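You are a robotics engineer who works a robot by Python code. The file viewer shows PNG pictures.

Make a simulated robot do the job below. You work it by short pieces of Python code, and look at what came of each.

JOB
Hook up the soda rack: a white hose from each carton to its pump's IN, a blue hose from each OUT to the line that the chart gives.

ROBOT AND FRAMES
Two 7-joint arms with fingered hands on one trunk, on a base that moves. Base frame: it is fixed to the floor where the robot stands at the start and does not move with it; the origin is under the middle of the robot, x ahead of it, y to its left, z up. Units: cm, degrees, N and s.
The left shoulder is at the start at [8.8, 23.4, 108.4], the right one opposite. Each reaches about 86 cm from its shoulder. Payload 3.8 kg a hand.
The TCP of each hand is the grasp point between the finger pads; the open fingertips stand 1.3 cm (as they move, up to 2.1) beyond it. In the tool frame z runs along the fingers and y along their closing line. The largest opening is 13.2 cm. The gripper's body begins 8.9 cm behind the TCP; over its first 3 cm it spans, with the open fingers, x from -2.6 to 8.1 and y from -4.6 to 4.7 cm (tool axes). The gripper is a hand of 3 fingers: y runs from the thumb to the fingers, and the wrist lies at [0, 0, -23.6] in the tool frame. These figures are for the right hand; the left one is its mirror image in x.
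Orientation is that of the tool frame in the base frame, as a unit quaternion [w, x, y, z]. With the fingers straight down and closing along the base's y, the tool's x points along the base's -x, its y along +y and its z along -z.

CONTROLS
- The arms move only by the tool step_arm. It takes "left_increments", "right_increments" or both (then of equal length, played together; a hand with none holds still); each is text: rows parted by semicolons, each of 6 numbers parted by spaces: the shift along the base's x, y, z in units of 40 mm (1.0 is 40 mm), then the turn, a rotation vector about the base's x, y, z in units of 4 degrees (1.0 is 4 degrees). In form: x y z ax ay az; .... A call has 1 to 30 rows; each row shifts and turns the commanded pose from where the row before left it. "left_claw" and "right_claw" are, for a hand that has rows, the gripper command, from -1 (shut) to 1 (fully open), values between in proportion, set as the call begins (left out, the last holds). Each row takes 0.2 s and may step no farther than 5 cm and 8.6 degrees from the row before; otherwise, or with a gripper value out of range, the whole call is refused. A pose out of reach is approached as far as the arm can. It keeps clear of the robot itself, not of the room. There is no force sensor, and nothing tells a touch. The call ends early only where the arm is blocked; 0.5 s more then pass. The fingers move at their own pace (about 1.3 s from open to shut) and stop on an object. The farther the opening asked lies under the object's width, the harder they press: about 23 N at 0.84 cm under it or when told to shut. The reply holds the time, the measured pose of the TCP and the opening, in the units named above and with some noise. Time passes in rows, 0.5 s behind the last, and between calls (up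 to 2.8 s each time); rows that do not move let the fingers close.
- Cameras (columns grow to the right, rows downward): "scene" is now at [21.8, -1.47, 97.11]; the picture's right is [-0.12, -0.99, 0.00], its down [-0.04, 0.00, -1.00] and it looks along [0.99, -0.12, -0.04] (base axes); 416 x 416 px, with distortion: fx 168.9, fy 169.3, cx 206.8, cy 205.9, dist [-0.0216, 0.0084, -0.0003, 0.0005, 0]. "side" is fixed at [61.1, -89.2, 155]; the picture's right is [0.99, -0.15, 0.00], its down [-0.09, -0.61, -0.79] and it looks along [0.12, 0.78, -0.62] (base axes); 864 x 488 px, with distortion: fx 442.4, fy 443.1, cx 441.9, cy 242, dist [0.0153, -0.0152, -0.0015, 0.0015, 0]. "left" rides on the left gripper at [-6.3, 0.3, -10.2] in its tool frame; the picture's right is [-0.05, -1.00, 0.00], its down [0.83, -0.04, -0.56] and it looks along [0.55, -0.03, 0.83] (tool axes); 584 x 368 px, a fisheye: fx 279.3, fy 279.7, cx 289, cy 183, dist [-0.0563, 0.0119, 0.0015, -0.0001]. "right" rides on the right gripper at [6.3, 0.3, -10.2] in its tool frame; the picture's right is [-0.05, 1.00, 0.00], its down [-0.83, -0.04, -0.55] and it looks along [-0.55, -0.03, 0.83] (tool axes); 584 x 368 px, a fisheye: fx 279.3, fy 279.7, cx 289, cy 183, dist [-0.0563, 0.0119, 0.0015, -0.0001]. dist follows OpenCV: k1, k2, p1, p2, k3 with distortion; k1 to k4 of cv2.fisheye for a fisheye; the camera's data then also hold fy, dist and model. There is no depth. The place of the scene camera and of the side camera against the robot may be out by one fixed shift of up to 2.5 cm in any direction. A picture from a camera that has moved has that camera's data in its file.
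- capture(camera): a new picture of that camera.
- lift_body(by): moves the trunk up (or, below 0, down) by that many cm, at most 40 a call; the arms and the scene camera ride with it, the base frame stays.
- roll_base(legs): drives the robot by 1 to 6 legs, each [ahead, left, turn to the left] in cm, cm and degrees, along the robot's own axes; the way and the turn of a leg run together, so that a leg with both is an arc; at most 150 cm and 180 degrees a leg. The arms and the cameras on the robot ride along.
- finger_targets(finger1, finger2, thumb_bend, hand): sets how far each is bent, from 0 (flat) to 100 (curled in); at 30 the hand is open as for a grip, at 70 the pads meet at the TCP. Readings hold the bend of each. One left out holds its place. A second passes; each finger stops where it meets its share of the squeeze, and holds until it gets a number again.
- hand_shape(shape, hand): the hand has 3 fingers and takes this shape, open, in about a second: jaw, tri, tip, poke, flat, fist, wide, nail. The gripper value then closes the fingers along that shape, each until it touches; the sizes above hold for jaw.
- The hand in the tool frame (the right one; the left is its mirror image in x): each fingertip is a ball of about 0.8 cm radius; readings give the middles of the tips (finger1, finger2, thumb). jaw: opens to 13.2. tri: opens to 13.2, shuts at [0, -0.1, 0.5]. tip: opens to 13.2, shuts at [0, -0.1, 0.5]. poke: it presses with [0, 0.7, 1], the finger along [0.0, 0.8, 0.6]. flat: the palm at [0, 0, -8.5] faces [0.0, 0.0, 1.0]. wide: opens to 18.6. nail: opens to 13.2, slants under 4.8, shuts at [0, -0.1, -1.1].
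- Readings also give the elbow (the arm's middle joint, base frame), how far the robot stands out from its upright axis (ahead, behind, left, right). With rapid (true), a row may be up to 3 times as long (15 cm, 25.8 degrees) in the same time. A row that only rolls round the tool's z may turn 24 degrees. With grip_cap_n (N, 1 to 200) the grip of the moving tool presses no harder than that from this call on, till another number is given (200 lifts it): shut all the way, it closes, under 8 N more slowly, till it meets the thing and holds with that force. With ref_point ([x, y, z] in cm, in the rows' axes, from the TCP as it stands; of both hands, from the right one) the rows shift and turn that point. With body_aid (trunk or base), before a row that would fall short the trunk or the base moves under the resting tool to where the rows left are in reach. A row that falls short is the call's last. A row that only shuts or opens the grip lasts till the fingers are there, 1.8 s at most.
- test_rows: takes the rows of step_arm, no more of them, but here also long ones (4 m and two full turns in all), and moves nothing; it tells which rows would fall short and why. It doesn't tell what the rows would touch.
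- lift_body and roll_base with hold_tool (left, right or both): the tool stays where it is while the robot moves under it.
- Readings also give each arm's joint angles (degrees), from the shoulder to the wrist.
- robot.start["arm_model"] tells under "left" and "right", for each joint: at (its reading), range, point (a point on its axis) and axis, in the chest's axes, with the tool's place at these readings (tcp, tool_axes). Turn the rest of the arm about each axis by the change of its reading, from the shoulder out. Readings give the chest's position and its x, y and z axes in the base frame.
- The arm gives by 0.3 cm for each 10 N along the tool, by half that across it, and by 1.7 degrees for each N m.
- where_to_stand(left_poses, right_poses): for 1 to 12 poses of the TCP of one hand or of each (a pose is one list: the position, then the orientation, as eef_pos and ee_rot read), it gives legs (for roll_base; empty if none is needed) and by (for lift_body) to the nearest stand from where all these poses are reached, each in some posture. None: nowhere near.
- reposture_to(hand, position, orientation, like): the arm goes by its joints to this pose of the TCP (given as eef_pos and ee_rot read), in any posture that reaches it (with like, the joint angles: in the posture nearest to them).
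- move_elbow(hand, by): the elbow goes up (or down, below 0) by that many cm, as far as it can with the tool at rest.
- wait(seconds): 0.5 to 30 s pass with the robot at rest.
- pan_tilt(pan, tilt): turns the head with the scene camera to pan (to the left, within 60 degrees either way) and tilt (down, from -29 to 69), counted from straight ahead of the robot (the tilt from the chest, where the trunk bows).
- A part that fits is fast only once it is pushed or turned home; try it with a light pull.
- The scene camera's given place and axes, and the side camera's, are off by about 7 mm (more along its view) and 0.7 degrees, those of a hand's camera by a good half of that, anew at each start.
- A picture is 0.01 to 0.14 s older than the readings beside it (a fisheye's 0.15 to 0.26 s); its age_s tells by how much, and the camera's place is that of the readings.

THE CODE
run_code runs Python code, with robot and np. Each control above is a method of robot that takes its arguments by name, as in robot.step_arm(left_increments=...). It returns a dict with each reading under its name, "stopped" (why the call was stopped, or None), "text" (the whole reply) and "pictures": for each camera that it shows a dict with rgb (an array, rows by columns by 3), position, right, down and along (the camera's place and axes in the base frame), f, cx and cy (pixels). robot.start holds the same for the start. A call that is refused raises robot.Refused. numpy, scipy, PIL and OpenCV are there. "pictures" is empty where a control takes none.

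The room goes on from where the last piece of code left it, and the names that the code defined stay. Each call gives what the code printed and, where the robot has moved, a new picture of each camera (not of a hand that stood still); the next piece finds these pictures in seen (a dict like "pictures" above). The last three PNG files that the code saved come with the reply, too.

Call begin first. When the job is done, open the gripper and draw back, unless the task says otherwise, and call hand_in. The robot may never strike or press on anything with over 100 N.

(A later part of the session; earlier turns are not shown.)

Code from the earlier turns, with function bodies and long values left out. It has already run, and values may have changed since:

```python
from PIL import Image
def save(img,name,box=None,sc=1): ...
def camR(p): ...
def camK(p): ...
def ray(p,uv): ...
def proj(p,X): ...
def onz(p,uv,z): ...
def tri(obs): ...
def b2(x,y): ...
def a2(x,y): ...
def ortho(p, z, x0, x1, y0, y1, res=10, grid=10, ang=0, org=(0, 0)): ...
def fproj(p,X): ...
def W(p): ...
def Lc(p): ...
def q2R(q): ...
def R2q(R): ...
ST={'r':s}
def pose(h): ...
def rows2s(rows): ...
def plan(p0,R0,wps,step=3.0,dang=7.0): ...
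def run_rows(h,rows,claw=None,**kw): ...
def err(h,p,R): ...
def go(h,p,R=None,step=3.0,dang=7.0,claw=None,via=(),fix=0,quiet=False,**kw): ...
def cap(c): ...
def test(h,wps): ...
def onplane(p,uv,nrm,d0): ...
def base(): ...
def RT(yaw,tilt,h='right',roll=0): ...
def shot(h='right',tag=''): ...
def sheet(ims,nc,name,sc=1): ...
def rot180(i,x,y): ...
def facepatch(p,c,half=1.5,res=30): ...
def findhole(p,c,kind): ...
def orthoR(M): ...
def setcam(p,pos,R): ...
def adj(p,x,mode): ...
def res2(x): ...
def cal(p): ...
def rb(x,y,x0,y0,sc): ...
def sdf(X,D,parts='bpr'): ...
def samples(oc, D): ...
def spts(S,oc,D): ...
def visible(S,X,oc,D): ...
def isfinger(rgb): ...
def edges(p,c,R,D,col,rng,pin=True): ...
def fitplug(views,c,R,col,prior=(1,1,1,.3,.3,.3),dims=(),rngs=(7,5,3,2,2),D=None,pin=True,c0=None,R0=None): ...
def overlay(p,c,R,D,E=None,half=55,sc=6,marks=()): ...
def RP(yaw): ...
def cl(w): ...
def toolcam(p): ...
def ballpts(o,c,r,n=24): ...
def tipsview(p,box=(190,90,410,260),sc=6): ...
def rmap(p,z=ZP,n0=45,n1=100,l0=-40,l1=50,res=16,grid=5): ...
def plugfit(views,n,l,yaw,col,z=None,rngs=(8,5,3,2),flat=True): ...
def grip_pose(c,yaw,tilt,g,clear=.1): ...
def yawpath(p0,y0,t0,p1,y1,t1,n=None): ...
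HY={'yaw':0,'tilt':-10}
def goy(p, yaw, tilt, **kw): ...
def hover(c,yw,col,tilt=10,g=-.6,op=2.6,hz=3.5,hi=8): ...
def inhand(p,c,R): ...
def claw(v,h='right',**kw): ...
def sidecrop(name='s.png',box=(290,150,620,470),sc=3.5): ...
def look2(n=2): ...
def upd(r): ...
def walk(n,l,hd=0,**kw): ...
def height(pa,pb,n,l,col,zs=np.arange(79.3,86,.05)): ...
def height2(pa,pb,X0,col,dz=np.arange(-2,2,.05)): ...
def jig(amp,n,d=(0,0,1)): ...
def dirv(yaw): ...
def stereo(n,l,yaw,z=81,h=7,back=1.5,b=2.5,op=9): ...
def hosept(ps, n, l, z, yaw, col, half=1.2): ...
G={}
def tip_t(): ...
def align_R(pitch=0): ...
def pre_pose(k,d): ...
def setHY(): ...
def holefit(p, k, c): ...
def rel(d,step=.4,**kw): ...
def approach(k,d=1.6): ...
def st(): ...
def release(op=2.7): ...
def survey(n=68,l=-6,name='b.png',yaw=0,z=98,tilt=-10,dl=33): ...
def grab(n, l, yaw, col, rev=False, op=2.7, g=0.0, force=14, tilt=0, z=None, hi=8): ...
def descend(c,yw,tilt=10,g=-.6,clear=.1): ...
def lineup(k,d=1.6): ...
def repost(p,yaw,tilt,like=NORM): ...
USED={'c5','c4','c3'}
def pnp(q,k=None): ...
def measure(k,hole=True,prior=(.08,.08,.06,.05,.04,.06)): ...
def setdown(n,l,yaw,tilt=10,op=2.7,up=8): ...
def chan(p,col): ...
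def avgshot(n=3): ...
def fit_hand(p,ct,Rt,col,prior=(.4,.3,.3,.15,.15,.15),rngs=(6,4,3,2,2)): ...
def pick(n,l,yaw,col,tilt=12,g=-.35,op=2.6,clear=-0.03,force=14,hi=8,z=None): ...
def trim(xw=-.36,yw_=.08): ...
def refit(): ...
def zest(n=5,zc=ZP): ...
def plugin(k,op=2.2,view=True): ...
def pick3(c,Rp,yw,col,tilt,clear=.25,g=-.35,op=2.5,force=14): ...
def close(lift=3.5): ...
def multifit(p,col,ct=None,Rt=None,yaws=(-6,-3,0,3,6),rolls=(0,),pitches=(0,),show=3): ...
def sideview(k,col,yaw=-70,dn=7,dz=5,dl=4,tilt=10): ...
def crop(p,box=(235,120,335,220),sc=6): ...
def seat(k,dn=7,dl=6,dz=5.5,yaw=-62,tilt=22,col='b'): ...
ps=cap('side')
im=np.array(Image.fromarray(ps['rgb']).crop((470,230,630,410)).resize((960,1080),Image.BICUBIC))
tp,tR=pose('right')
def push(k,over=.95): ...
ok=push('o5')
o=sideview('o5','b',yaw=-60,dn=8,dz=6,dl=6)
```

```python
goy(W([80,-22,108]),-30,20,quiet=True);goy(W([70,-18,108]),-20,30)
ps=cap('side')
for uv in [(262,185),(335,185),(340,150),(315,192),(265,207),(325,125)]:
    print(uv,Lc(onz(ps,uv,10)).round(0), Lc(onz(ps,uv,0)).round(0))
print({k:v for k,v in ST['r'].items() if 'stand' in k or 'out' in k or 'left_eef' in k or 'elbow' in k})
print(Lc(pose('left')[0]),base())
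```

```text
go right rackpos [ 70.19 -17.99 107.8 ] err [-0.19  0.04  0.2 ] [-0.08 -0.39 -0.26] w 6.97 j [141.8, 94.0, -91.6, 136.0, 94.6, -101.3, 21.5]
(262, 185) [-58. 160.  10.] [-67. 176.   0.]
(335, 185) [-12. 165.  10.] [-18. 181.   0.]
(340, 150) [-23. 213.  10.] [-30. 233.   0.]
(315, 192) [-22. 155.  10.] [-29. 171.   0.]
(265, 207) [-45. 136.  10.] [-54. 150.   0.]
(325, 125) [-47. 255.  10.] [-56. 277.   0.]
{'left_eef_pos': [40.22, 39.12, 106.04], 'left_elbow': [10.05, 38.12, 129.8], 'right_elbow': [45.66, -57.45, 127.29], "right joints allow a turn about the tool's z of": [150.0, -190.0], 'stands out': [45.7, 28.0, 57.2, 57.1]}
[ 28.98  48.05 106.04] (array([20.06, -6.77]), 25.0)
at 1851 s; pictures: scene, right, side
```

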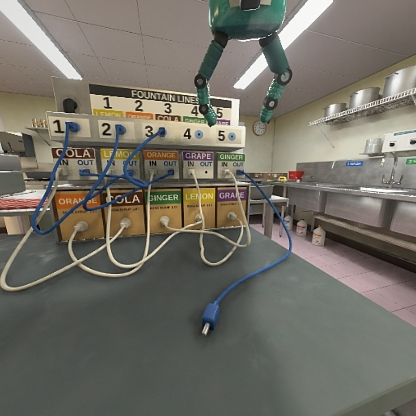

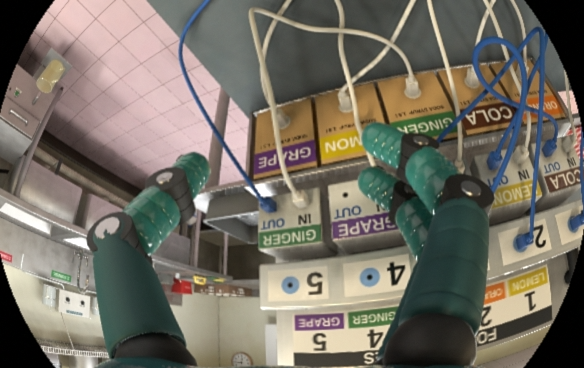

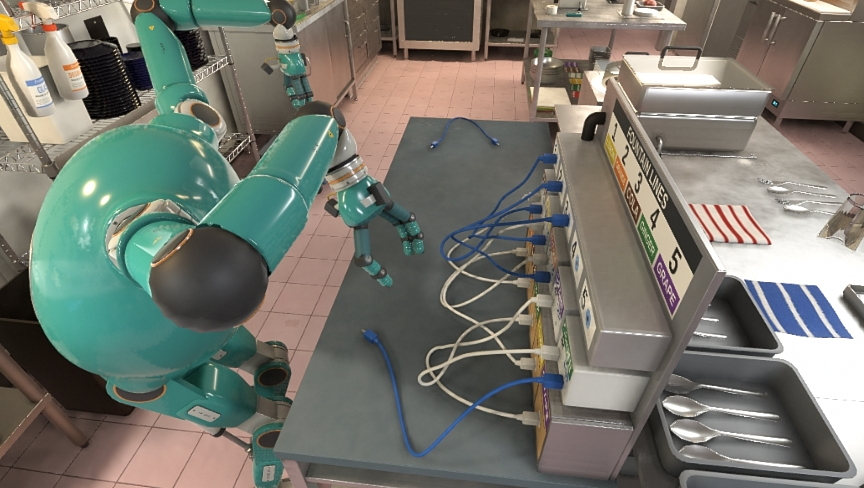

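```python
walk(14,10,22);walk(14,97,22)
goy(W([64,84,98]),-40,0,quiet=True)
p=survey(68,88,'b.png',yaw=0,z=98,dl=25)
```

```text
base (array([14.48, 10.57]), 22.299999999999997) hand [ 63.37  -3.94 107.8 ]
base (array([13.56, 95.99]), 22.799999999999997) hand [ 62.67  82.31 107.84]
at 1865 s; pictures: scene, right, left, side, b.png
```

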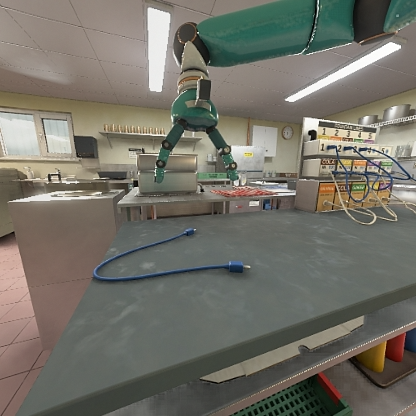

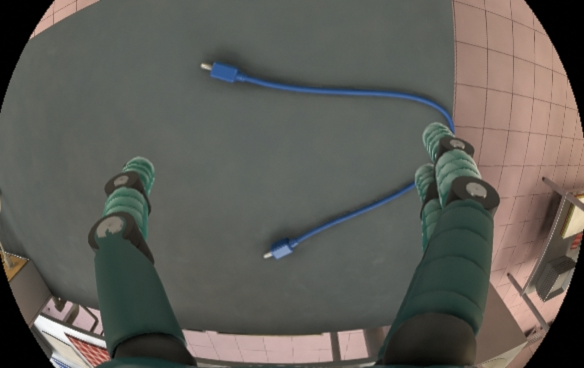

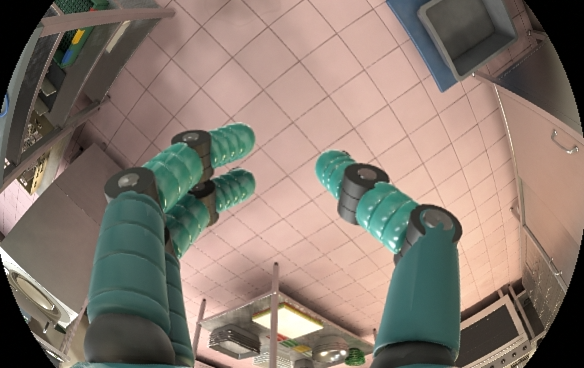

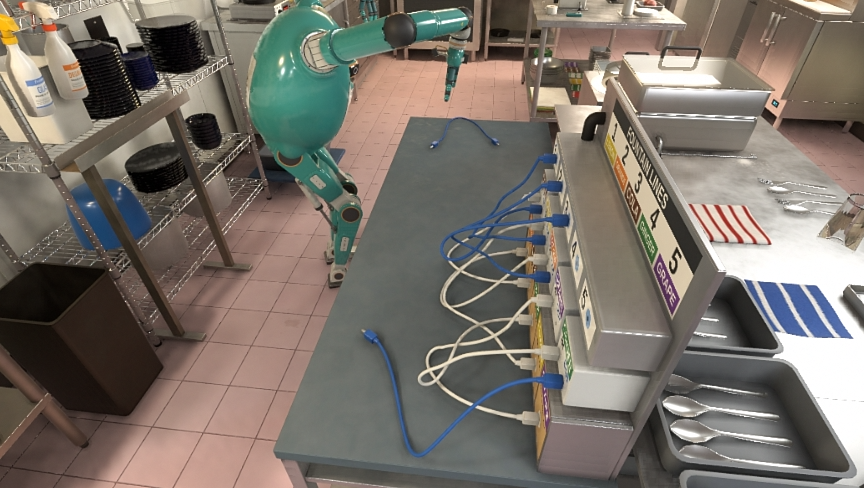

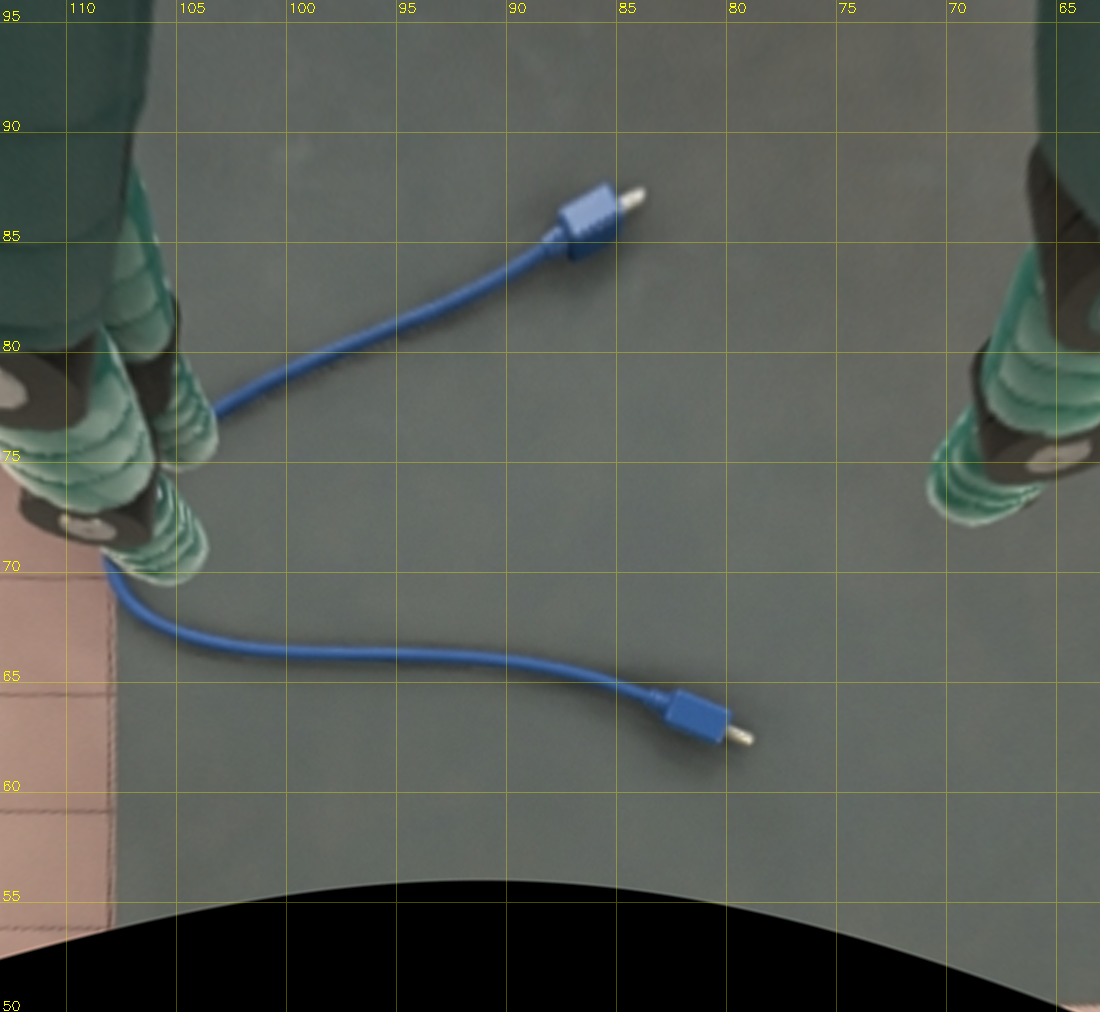

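```python
pick(63.4,81.3,-113,'b',tilt=14);sheet(G['ov'],2,'a.png');print(G['z0'],zest(1))
```

```text
go right rackpos [64.01 83.11 84.19] err [0.07 0.03 0.15] [ 0.07 -0.04  0.05] w 2.6 j [115.4, 78.5, -109.0, 112.9, 98.5, -76.2, 99.0]
plug [63.35 81.25 79.95] [-113.29    1.36   -0.07] n 41 rms 0.16
down: err [-0.02 -0.01  0.09]
expected [-0.23  0.13  0.85]
in hand [-0.23  0.18  0.86] ypr [ 0.05  4.72 -0.93] n 40 rms 0.15 tip [-2.92  0.18  1.57]
in hand [-0.23  0.18  0.85] ypr [ 0.05  4.93 -0.92] n 40 rms 0.15 tip [-2.92  0.18  1.57]
in hand [-0.31  0.14  0.88] ypr [ 0.08  5.36 -0.16] n 39 rms 0.20 tip [-2.99  0.14  1.62]
z in hand [0.84] 0.84
0.8808203950797578 0.8378902059397182
at 1877 s; pictures: scene, right, side, a.png
```

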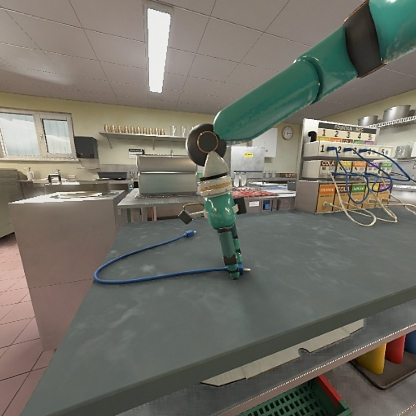

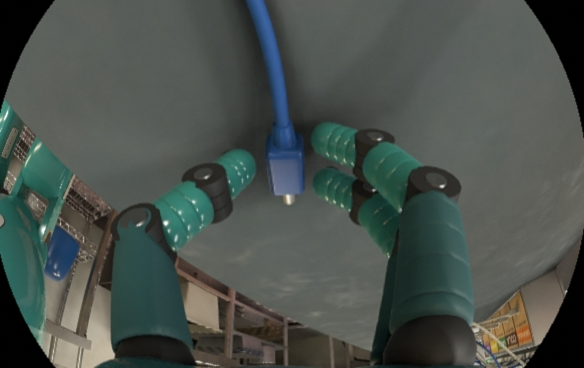

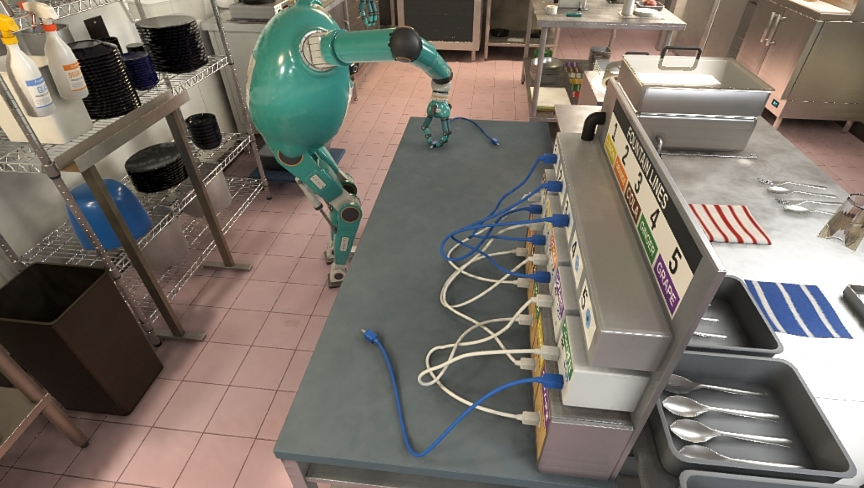

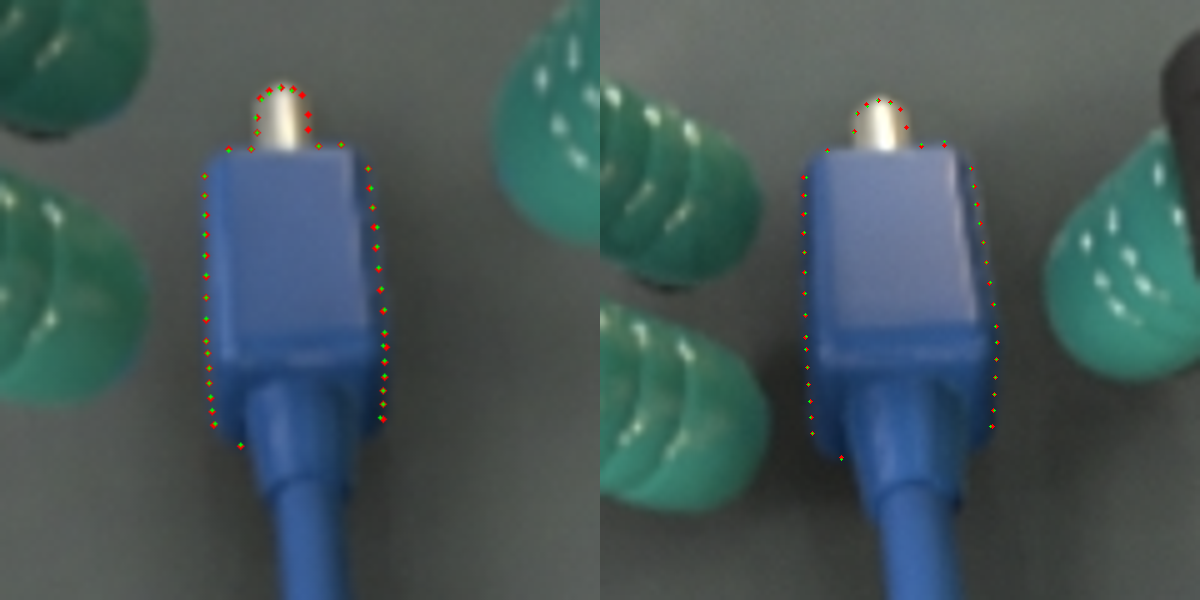

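```python
close(4)
if ST['r']['right_gripper_width']>1.0:
    goy(W([64,80,96]),-80,15,step=2,quiet=True)
    goy(W([66,83,110]),-50,35,step=2,quiet=True)
    goy(W([67,84,124]),-20,55,step=2,quiet=True)
    goy(W([67,84,141]),0,72,step=2)
    upd(robot.wait(seconds=1.5))
```

```text
w 1.43
score 17.7 [-0.45  0.1   0.94] [-1.51  4.33 -1.67] n 28 tip [-3.14  0.03  1.62]
w 1.33
in hand [-0.39  0.11  0.88] ypr [-0.44  3.61 -0.13] n 31 rms 0.27 tip [-3.09  0.09  1.53]
go right rackpos [ 66.91  84.04 141.08] err [ 0.07 -0.06 -0.08] [-0.13 -0.18 -0.3 ] w 1.23 j [159.3, 88.2, -72.0, 115.1, 70.6, -108.6, -24.3]
at 1890 s; pictures: scene, right, side, a.png
```

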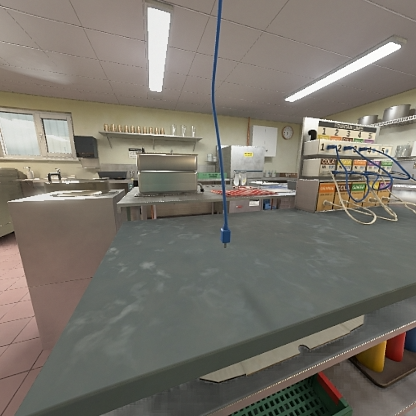

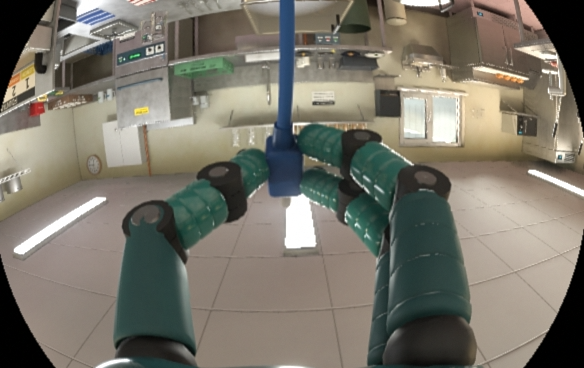

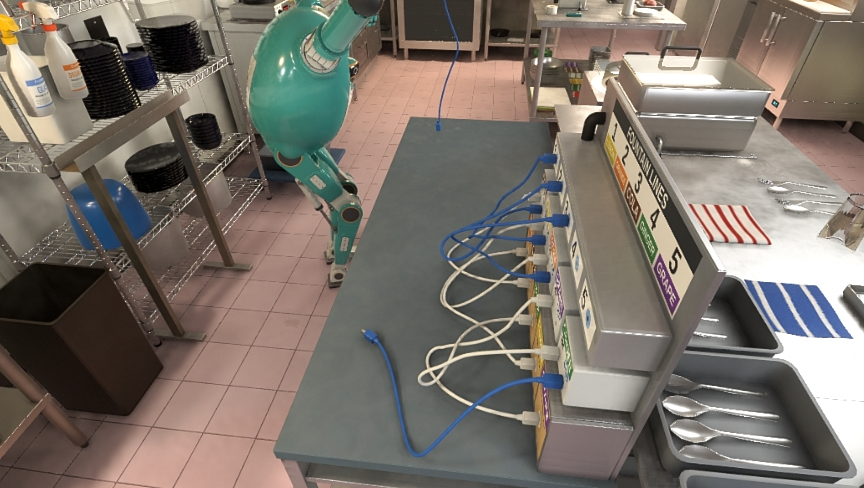

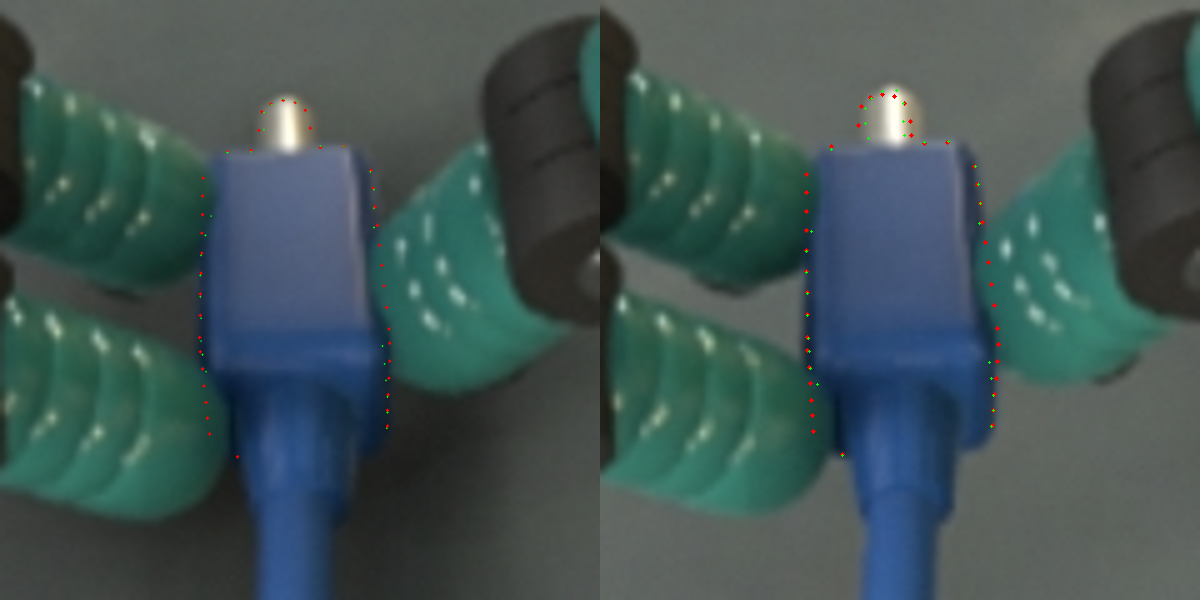

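```python
walk(10.5,21,22)
upd(robot.wait(seconds=3))
ps=cap('side');pc=cap('scene')
print(Lc(pose('right')[0]))
```

```text
base (array([ 9.36, 22.25]), 22.7) hand [ 63.04   9.64 141.  ]
[ 63.06   9.66 140.99]
at 1902 s; pictures: scene, right, left, side
```

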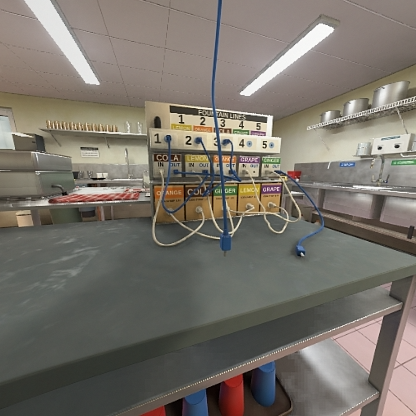

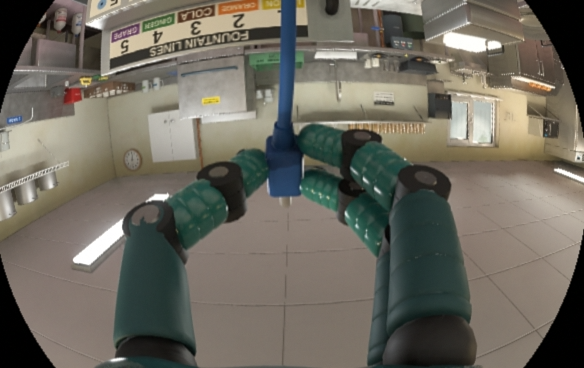

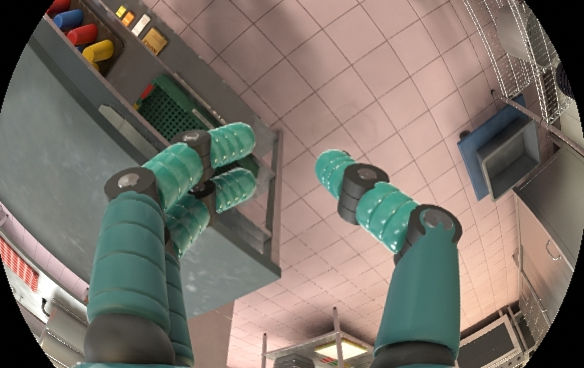

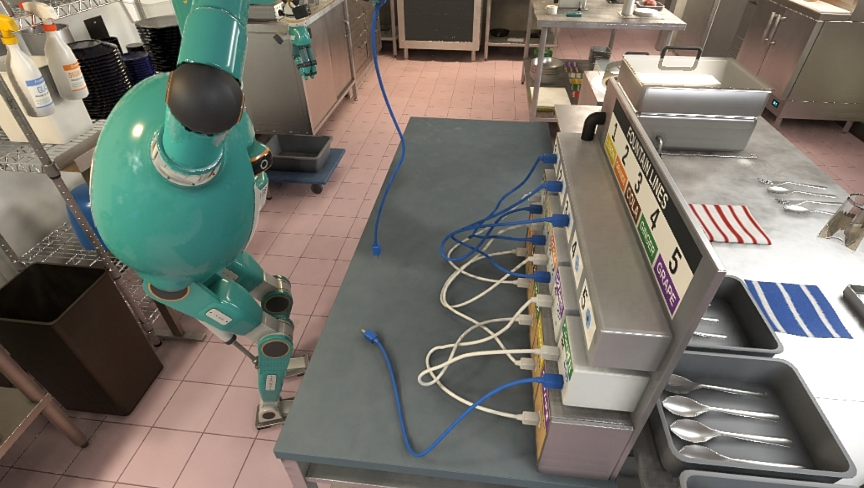

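```python
x=tri([(pc,(226,243)),(ps,(376,249))]);print(Lc(x[0]),x[1])
goy(W([65,10.5,138]),0,72,step=1.2,quiet=True)
goy(W([65,10.5,134.6]),0,71,step=1.,quiet=True)
goy(W([67.5,3,130]),0,64,step=1.2,quiet=True)
goy(W([71,-6,122]),0,50,step=1.5)
```

```text
[56.85 10.58 87.33] [0.19, 0.19]
go right rackpos [ 71.1   -6.18 122.01] err [-0.05  0.2  -0.01] [ 0.17 -0.2  -0.16] w 1.3 j [144.3, 119.1, -83.5, 116.7, 80.0, -88.0, -43.4]
at 1909 s; pictures: scene, right, side
```

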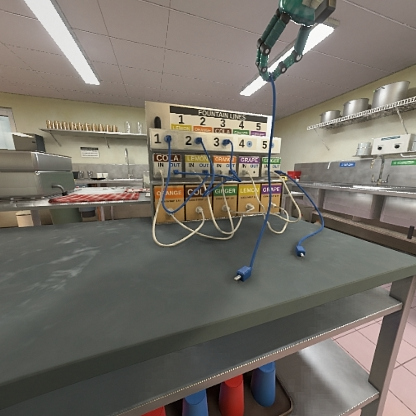

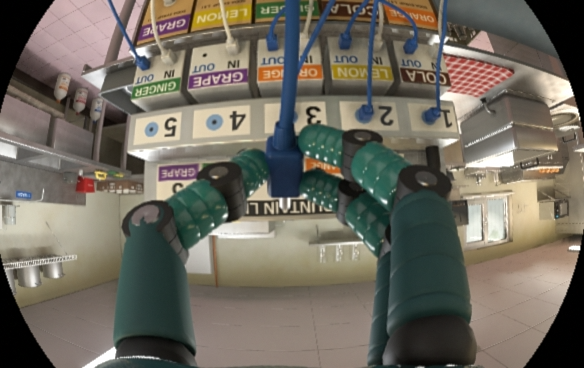

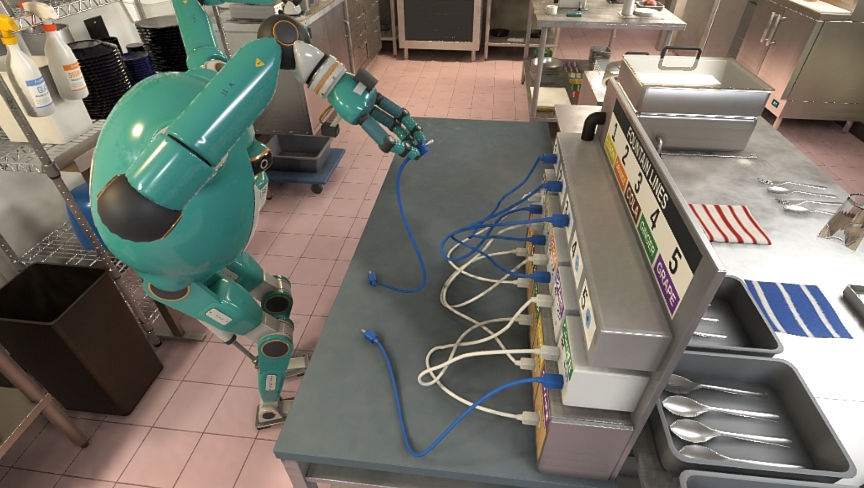

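```python
goy(W([76,-15,113]),0,34,step=1.5,quiet=True)
walk(18,8,25,hold_tool='right')
goy(W([82,-19.5,106]),0,20,step=1.5)
walk(20.3,4,25,hold_tool='right')
goy(W([86.5,-19.6,100]),2,12,step=1.5)
o=multifit(avgshot(2),'b',yaws=(-4,0,4),pitches=(0,-4,-8));save(o,'a.png')
```

```text
base (array([17.98,  8.05]), 24.4) hand [ 75.97 -14.96 113.2 ]
go right rackpos [ 81.87 -19.61 105.92] err [0.15 0.07 0.08] [-0.14  0.12  0.1 ] w 1.26 j [127.7, 112.8, -92.5, 103.6, 94.2, -84.9, -48.1]
base (array([20.55,  3.75]), 24.6) hand [ 81.79 -19.51 105.98]
go right rackpos [ 86.84 -19.68  99.99] err [-0.3   0.16  0.01] [-0.16  0.02 -0.14] w 1.24 j [119.6, 101.7, -94.3, 94.7, 98.9, -80.5, -50.0]
score 19.5 [-0.43  0.06  0.88] [-5.22 -1.43 -3.78] n 33 tip [-3.17 -0.19  1.3 ]
score 19.5 [-0.44  0.06  0.88] [-5.22 -1.26 -3.68] n 33 tip [-3.17 -0.19  1.3 ]
score 19.4 [-0.43  0.06  0.88] [-5.19 -1.39 -3.74] n 33 tip [-3.17 -0.19  1.3 ]
at 1923 s; pictures: scene, right, left, side, a.png
```

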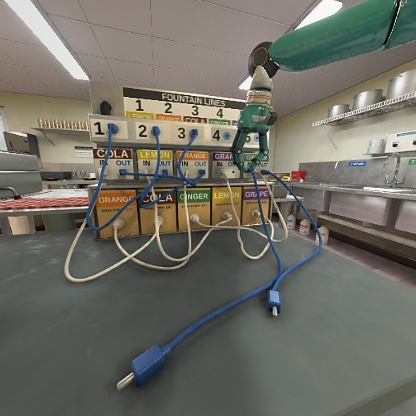

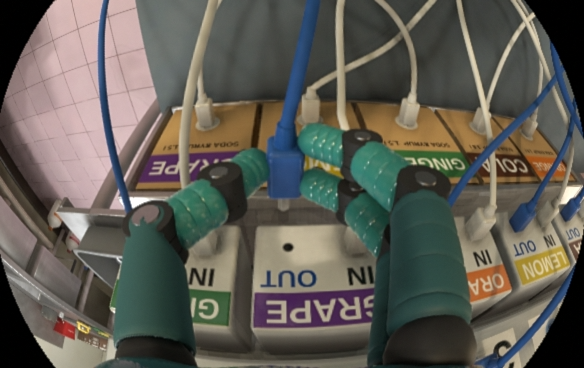

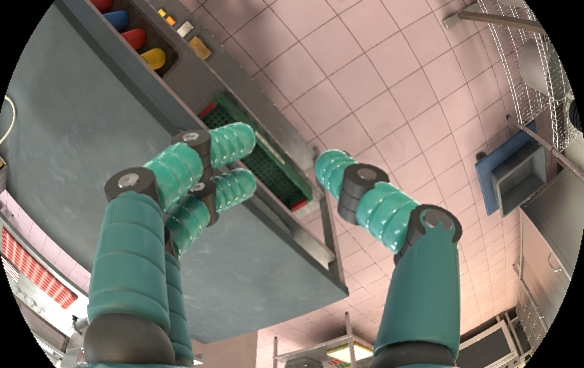

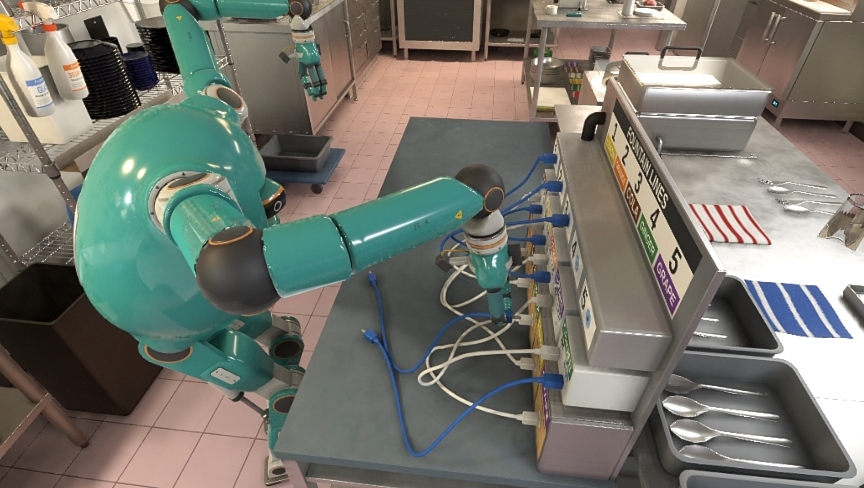

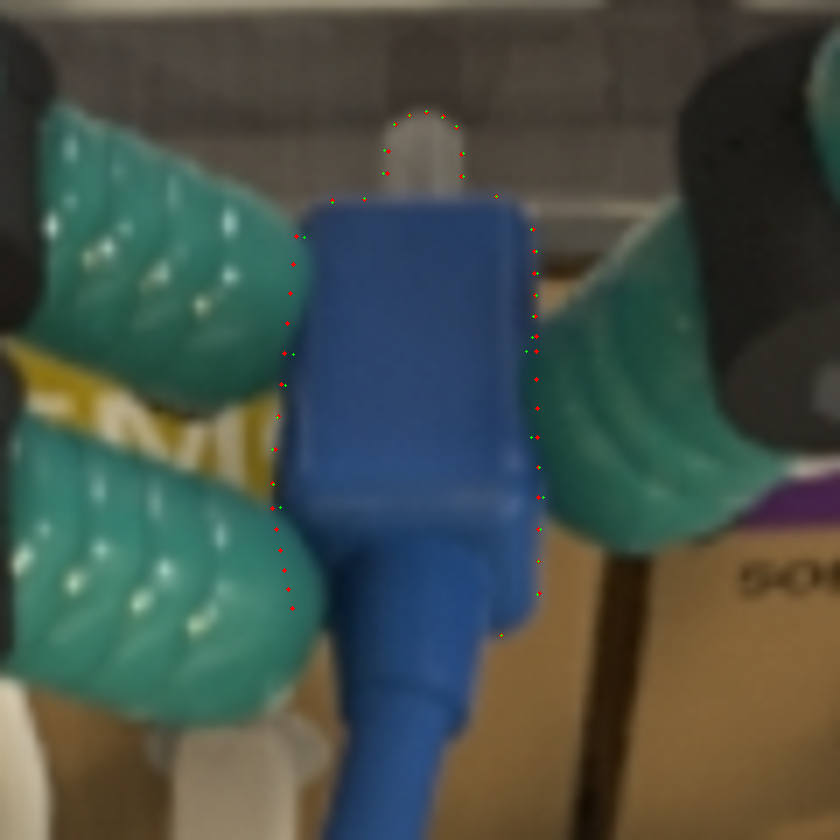

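```python
e=lineup('o4');print(e,HY);save(G['im'],'b.png')
```

```text
in hand [-0.43  0.05  0.88] ypr [-5.01 -1.27 -2.84] n 34 rms 0.22 tip [-3.17 -0.19  1.3 ]
go right rackpos [ 90.9  -19.75  99.13] err [0.09 0.01 0.13] [-0.01 -0.22 -0.03] w 1.24 j [116.7, 93.3, -94.0, 79.0, 102.8, -82.0, -61.0]
in hand [-0.43  0.06  0.88] ypr [-4.6  -1.51 -3.16] n 33 rms 0.20 tip [-3.18 -0.16  1.29]
pnp ['o4'] shift [-0.01 -0.06 -0.01] res 0.01
tip - hole [-1.82  0.08 -0.09] axis yaw 0.5 pitch 0.2 w 1.24
in hand [-0.44  0.07  0.88] ypr [-4.49 -1.68 -3.14] n 29 rms 0.23 tip [-3.19 -0.15  1.28]
pnp ['o4'] shift [-0.02  0.12 -0.03] res 0.01
tip - hole [-1.22  0.06  0.12] axis yaw 0.7 pitch 0.3 w 1.24
in hand [-0.44  0.07  0.88] ypr [-4.41 -1.7  -3.12] n 32 rms 0.20 tip [-3.18 -0.15  1.28]
pnp ['o4'] shift [0.04 0.01 0.04] res 0.01
tip - hole [-1.4  -0.04 -0.05] axis yaw 0.6 pitch 0.3 w 1.24
[-1.4  -0.04 -0.05] {'yaw': np.float64(5.041307970582608), 'tilt': np.float64(8.51286319254839)}
at 1928 s; pictures: scene, right, side, b.png
```

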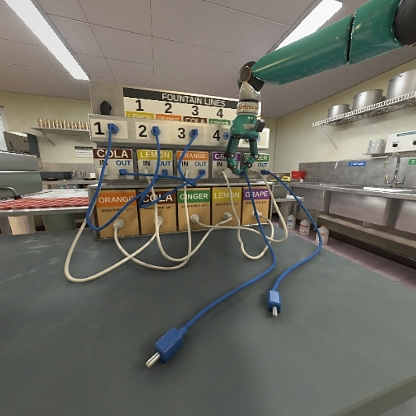

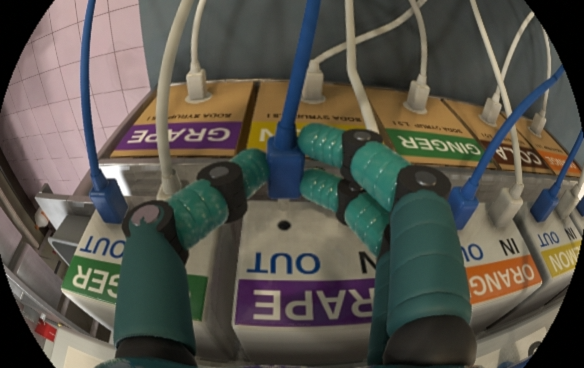

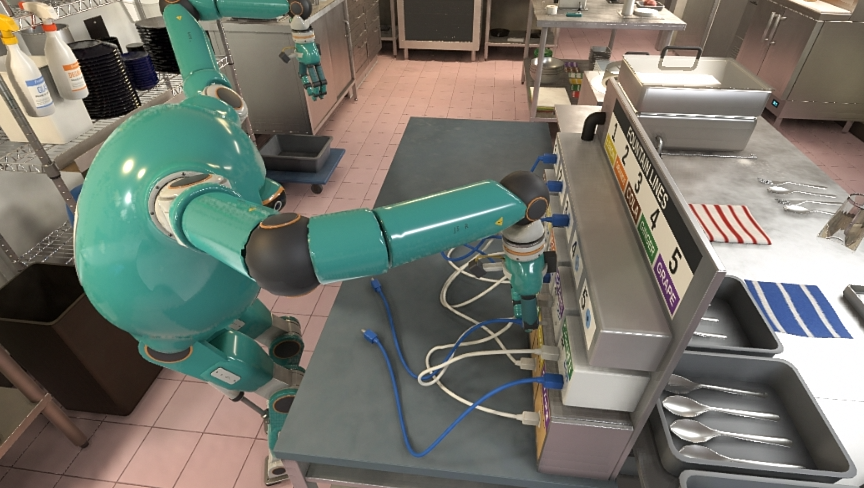

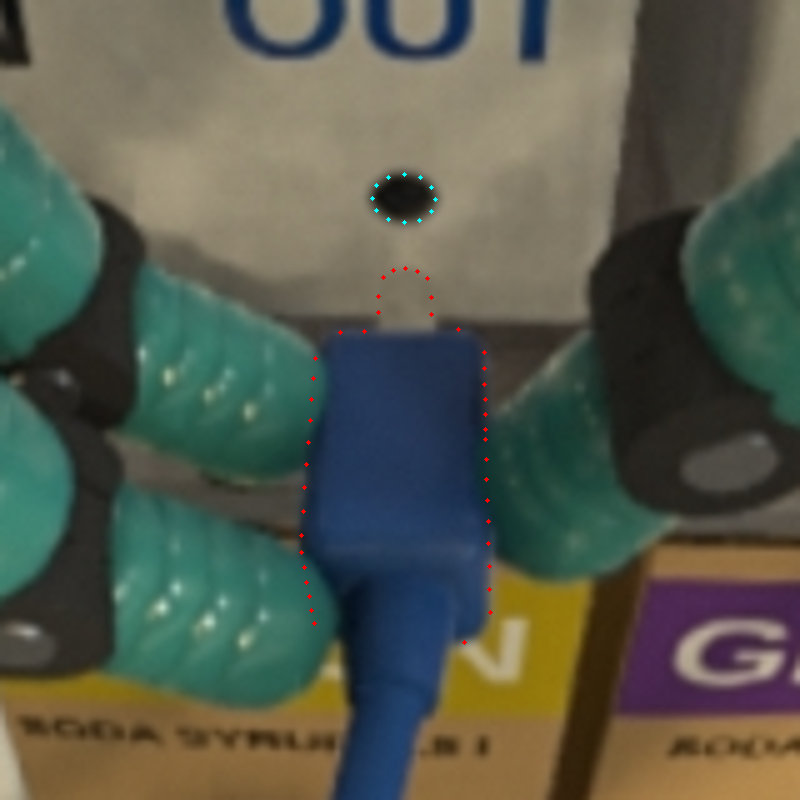

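```python
ok=push('o4');print(ok)
```

```text
in hand [-0.41  0.07  0.88] ypr [-4.64 -1.39 -3.03] n 24 rms 0.24 tip [-3.15 -0.15  1.3 ]
tip - hole [ 0.64  0.04 -0.02] axis yaw 0.6 pitch -0.1 w 1.3
tcp [ 94.14 -19.72  99.34] tilt 7.83 cam [ 86.6  -20.07 108.71] w 1.31
in hand [-0.24  0.11  0.87] ypr [-4.25 -0.96 -3.01] n 24 rms 0.22 tip [-2.98 -0.1   1.3 ]
tip - hole [1.48 0.08 0.07] axis yaw 1.0 pitch -1.2 w 1.31
tcp [ 94.   -19.8   99.31] tilt 8.98 cam [ 86.14 -20.17 108.44] w 1.21
in hand [-0.43  0.11  0.9 ] ypr [-4.62 -1.12 -2.6 ] n 21 rms 0.25 tip [-3.16 -0.11  1.33]
tip - hole [ 1.35 -0.06  0.02] axis yaw 0.4 pitch 0.1 w 1.17
tcp [ 94.15 -19.84  99.41] tilt 7.83 cam [ 86.41 -20.14 108.54] w 1.16
depth in / home / pulled 0.64 1.48 1.35
True
at 1939 s; pictures: scene, right, side, c.png
```

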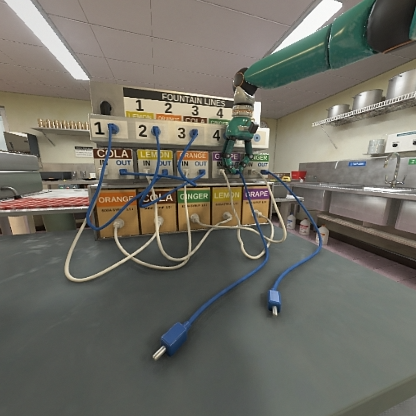

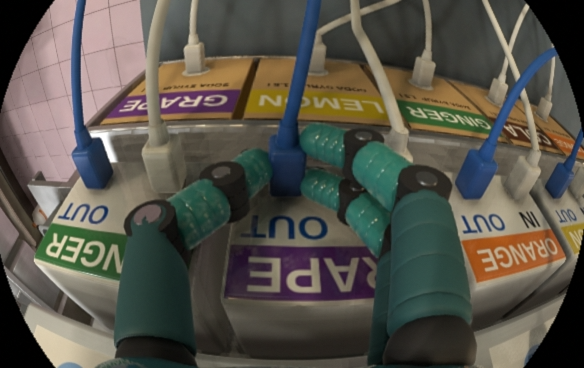

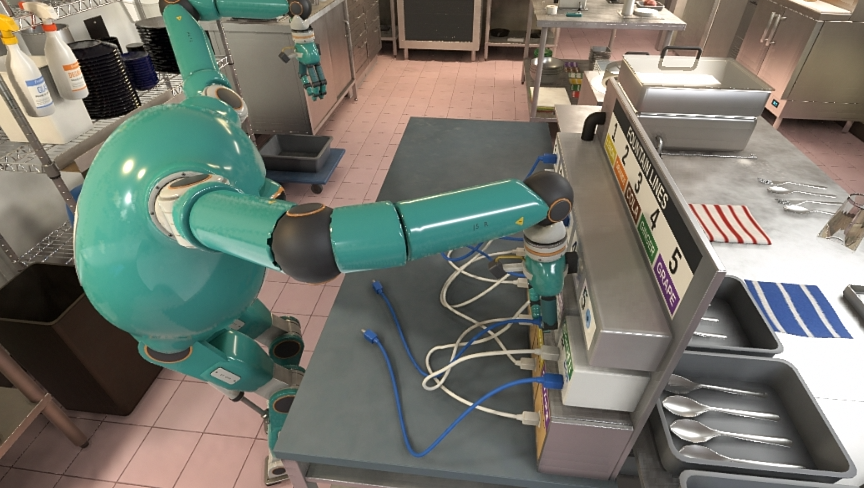

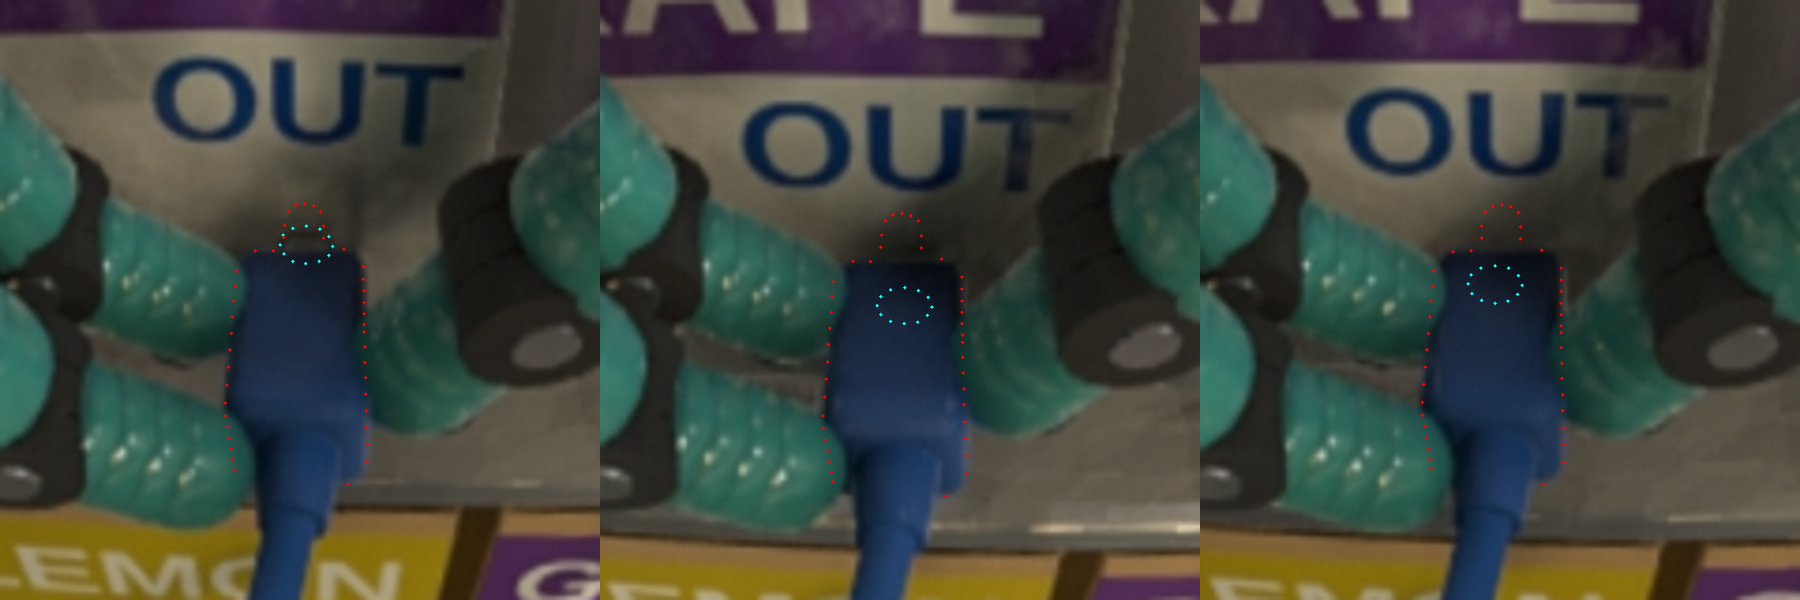

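```python
USED.add('o4');release(2.2)
o=sideview('o4','b',yaw=-60,dn=8,dz=6,dl=6);save(o,'a.png')
goy(W([80,-14,105]),-20,10,quiet=True)
walk(12,8,22,hold_tool='right')
p=survey(65,-8,'b.png',yaw=0,z=99,dl=26)
```

```text
seat o4 gap -0.10 [-1.26  0.01 -0.02] [-1.59  1.23 -4.73] n 32 rms 0.25
base (array([11.91,  7.85]), 21.9) hand [ 80.16 -13.9  105.  ]
at 1954 s; pictures: scene, right, left, side, a.png, b.png
```

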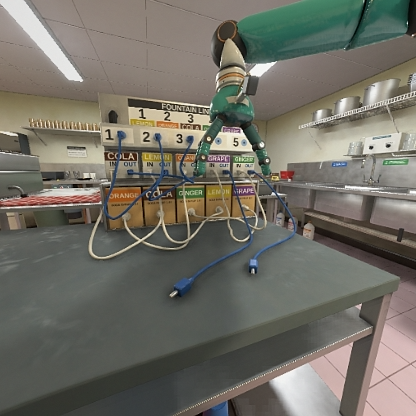

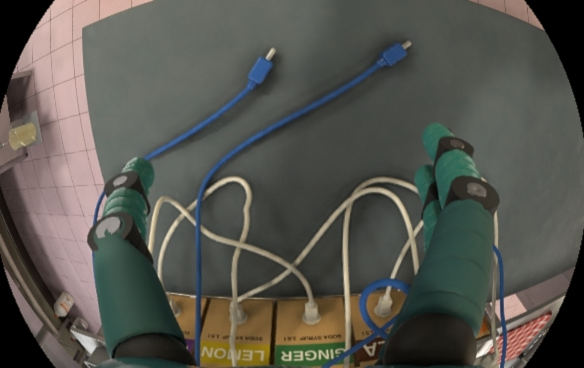

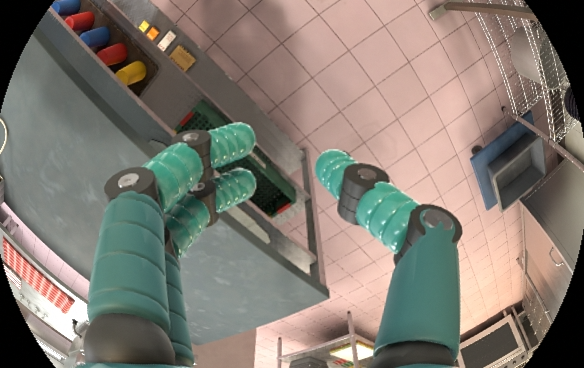

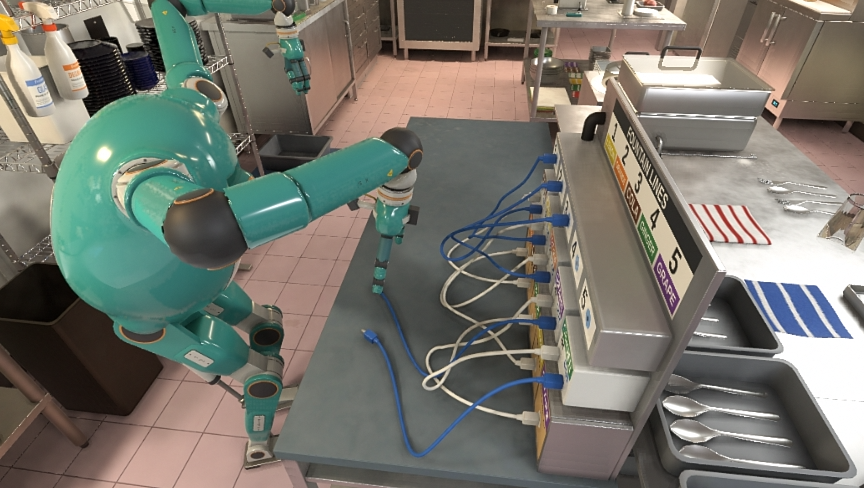

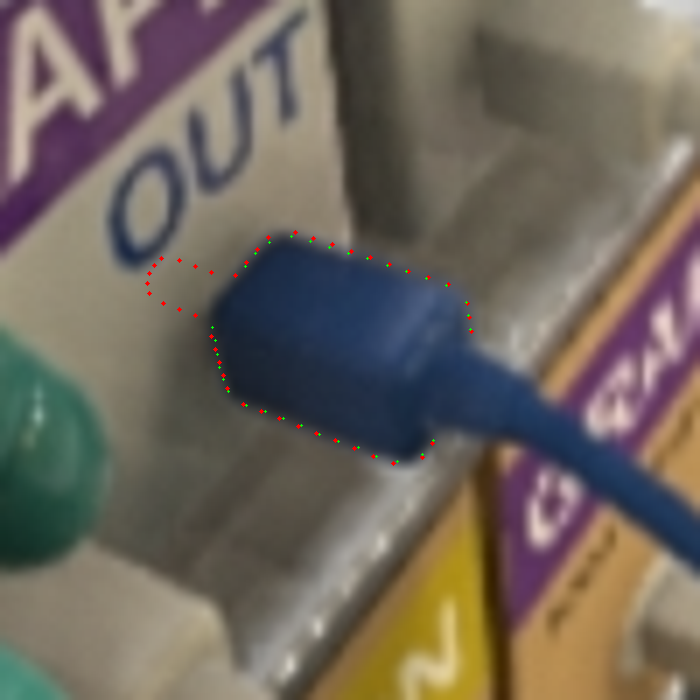

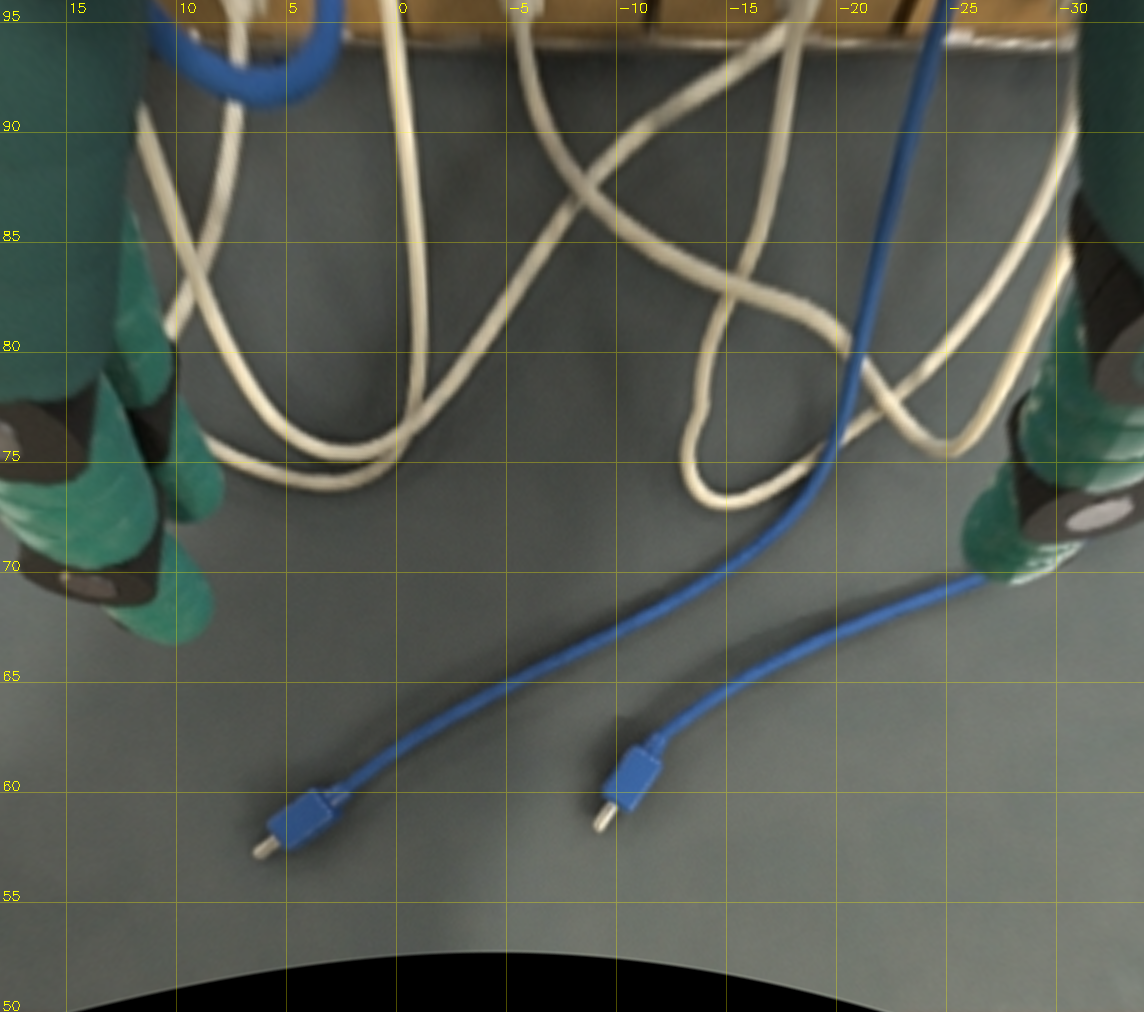

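```python
a=plugfit([p],58.8,4.3,128,'b');b=plugfit([p],60.7,-10.7,146,'b')
walk(10.5,14,22)
goy(W([60,3,94]),60,8,claw=cl(2.6))
gp,gR=grip_pose(a[0],a[2],13,-.35)
wp=yawpath(pose('right')[0],HY['yaw'],HY['tilt'],gp+[0,0,8],a[2],13)+[(gp,gR)]
print(test('right',wp)['text'])
```

```text
plug [58.81  4.12 79.94] [125.68   0.45  -0.44] n 47 rms 0.17
plug [ 60.63 -10.7   79.94] [144.63   0.59   0.36] n 49 rms 0.14
base (array([10.74, 14.19]), 22.0) hand [63.66 -2.07 99.15]
go right rackpos [60.    2.81 93.83] err [0.05 0.19 0.17] [-0.21 -0.14  0.02] w 2.65 j [111.4, 97.7, -86.3, 127.1, 100.6, -72.8, -75.2]
every row is in reach
right fingertips at the last pose, as now bent (base frame): [[56.7, -12.9, 80.1], [55.8, -10.8, 80.6], [60.3, -10.3, 80.5]]
at 1958 s; pictures: scene, right, left, side
```

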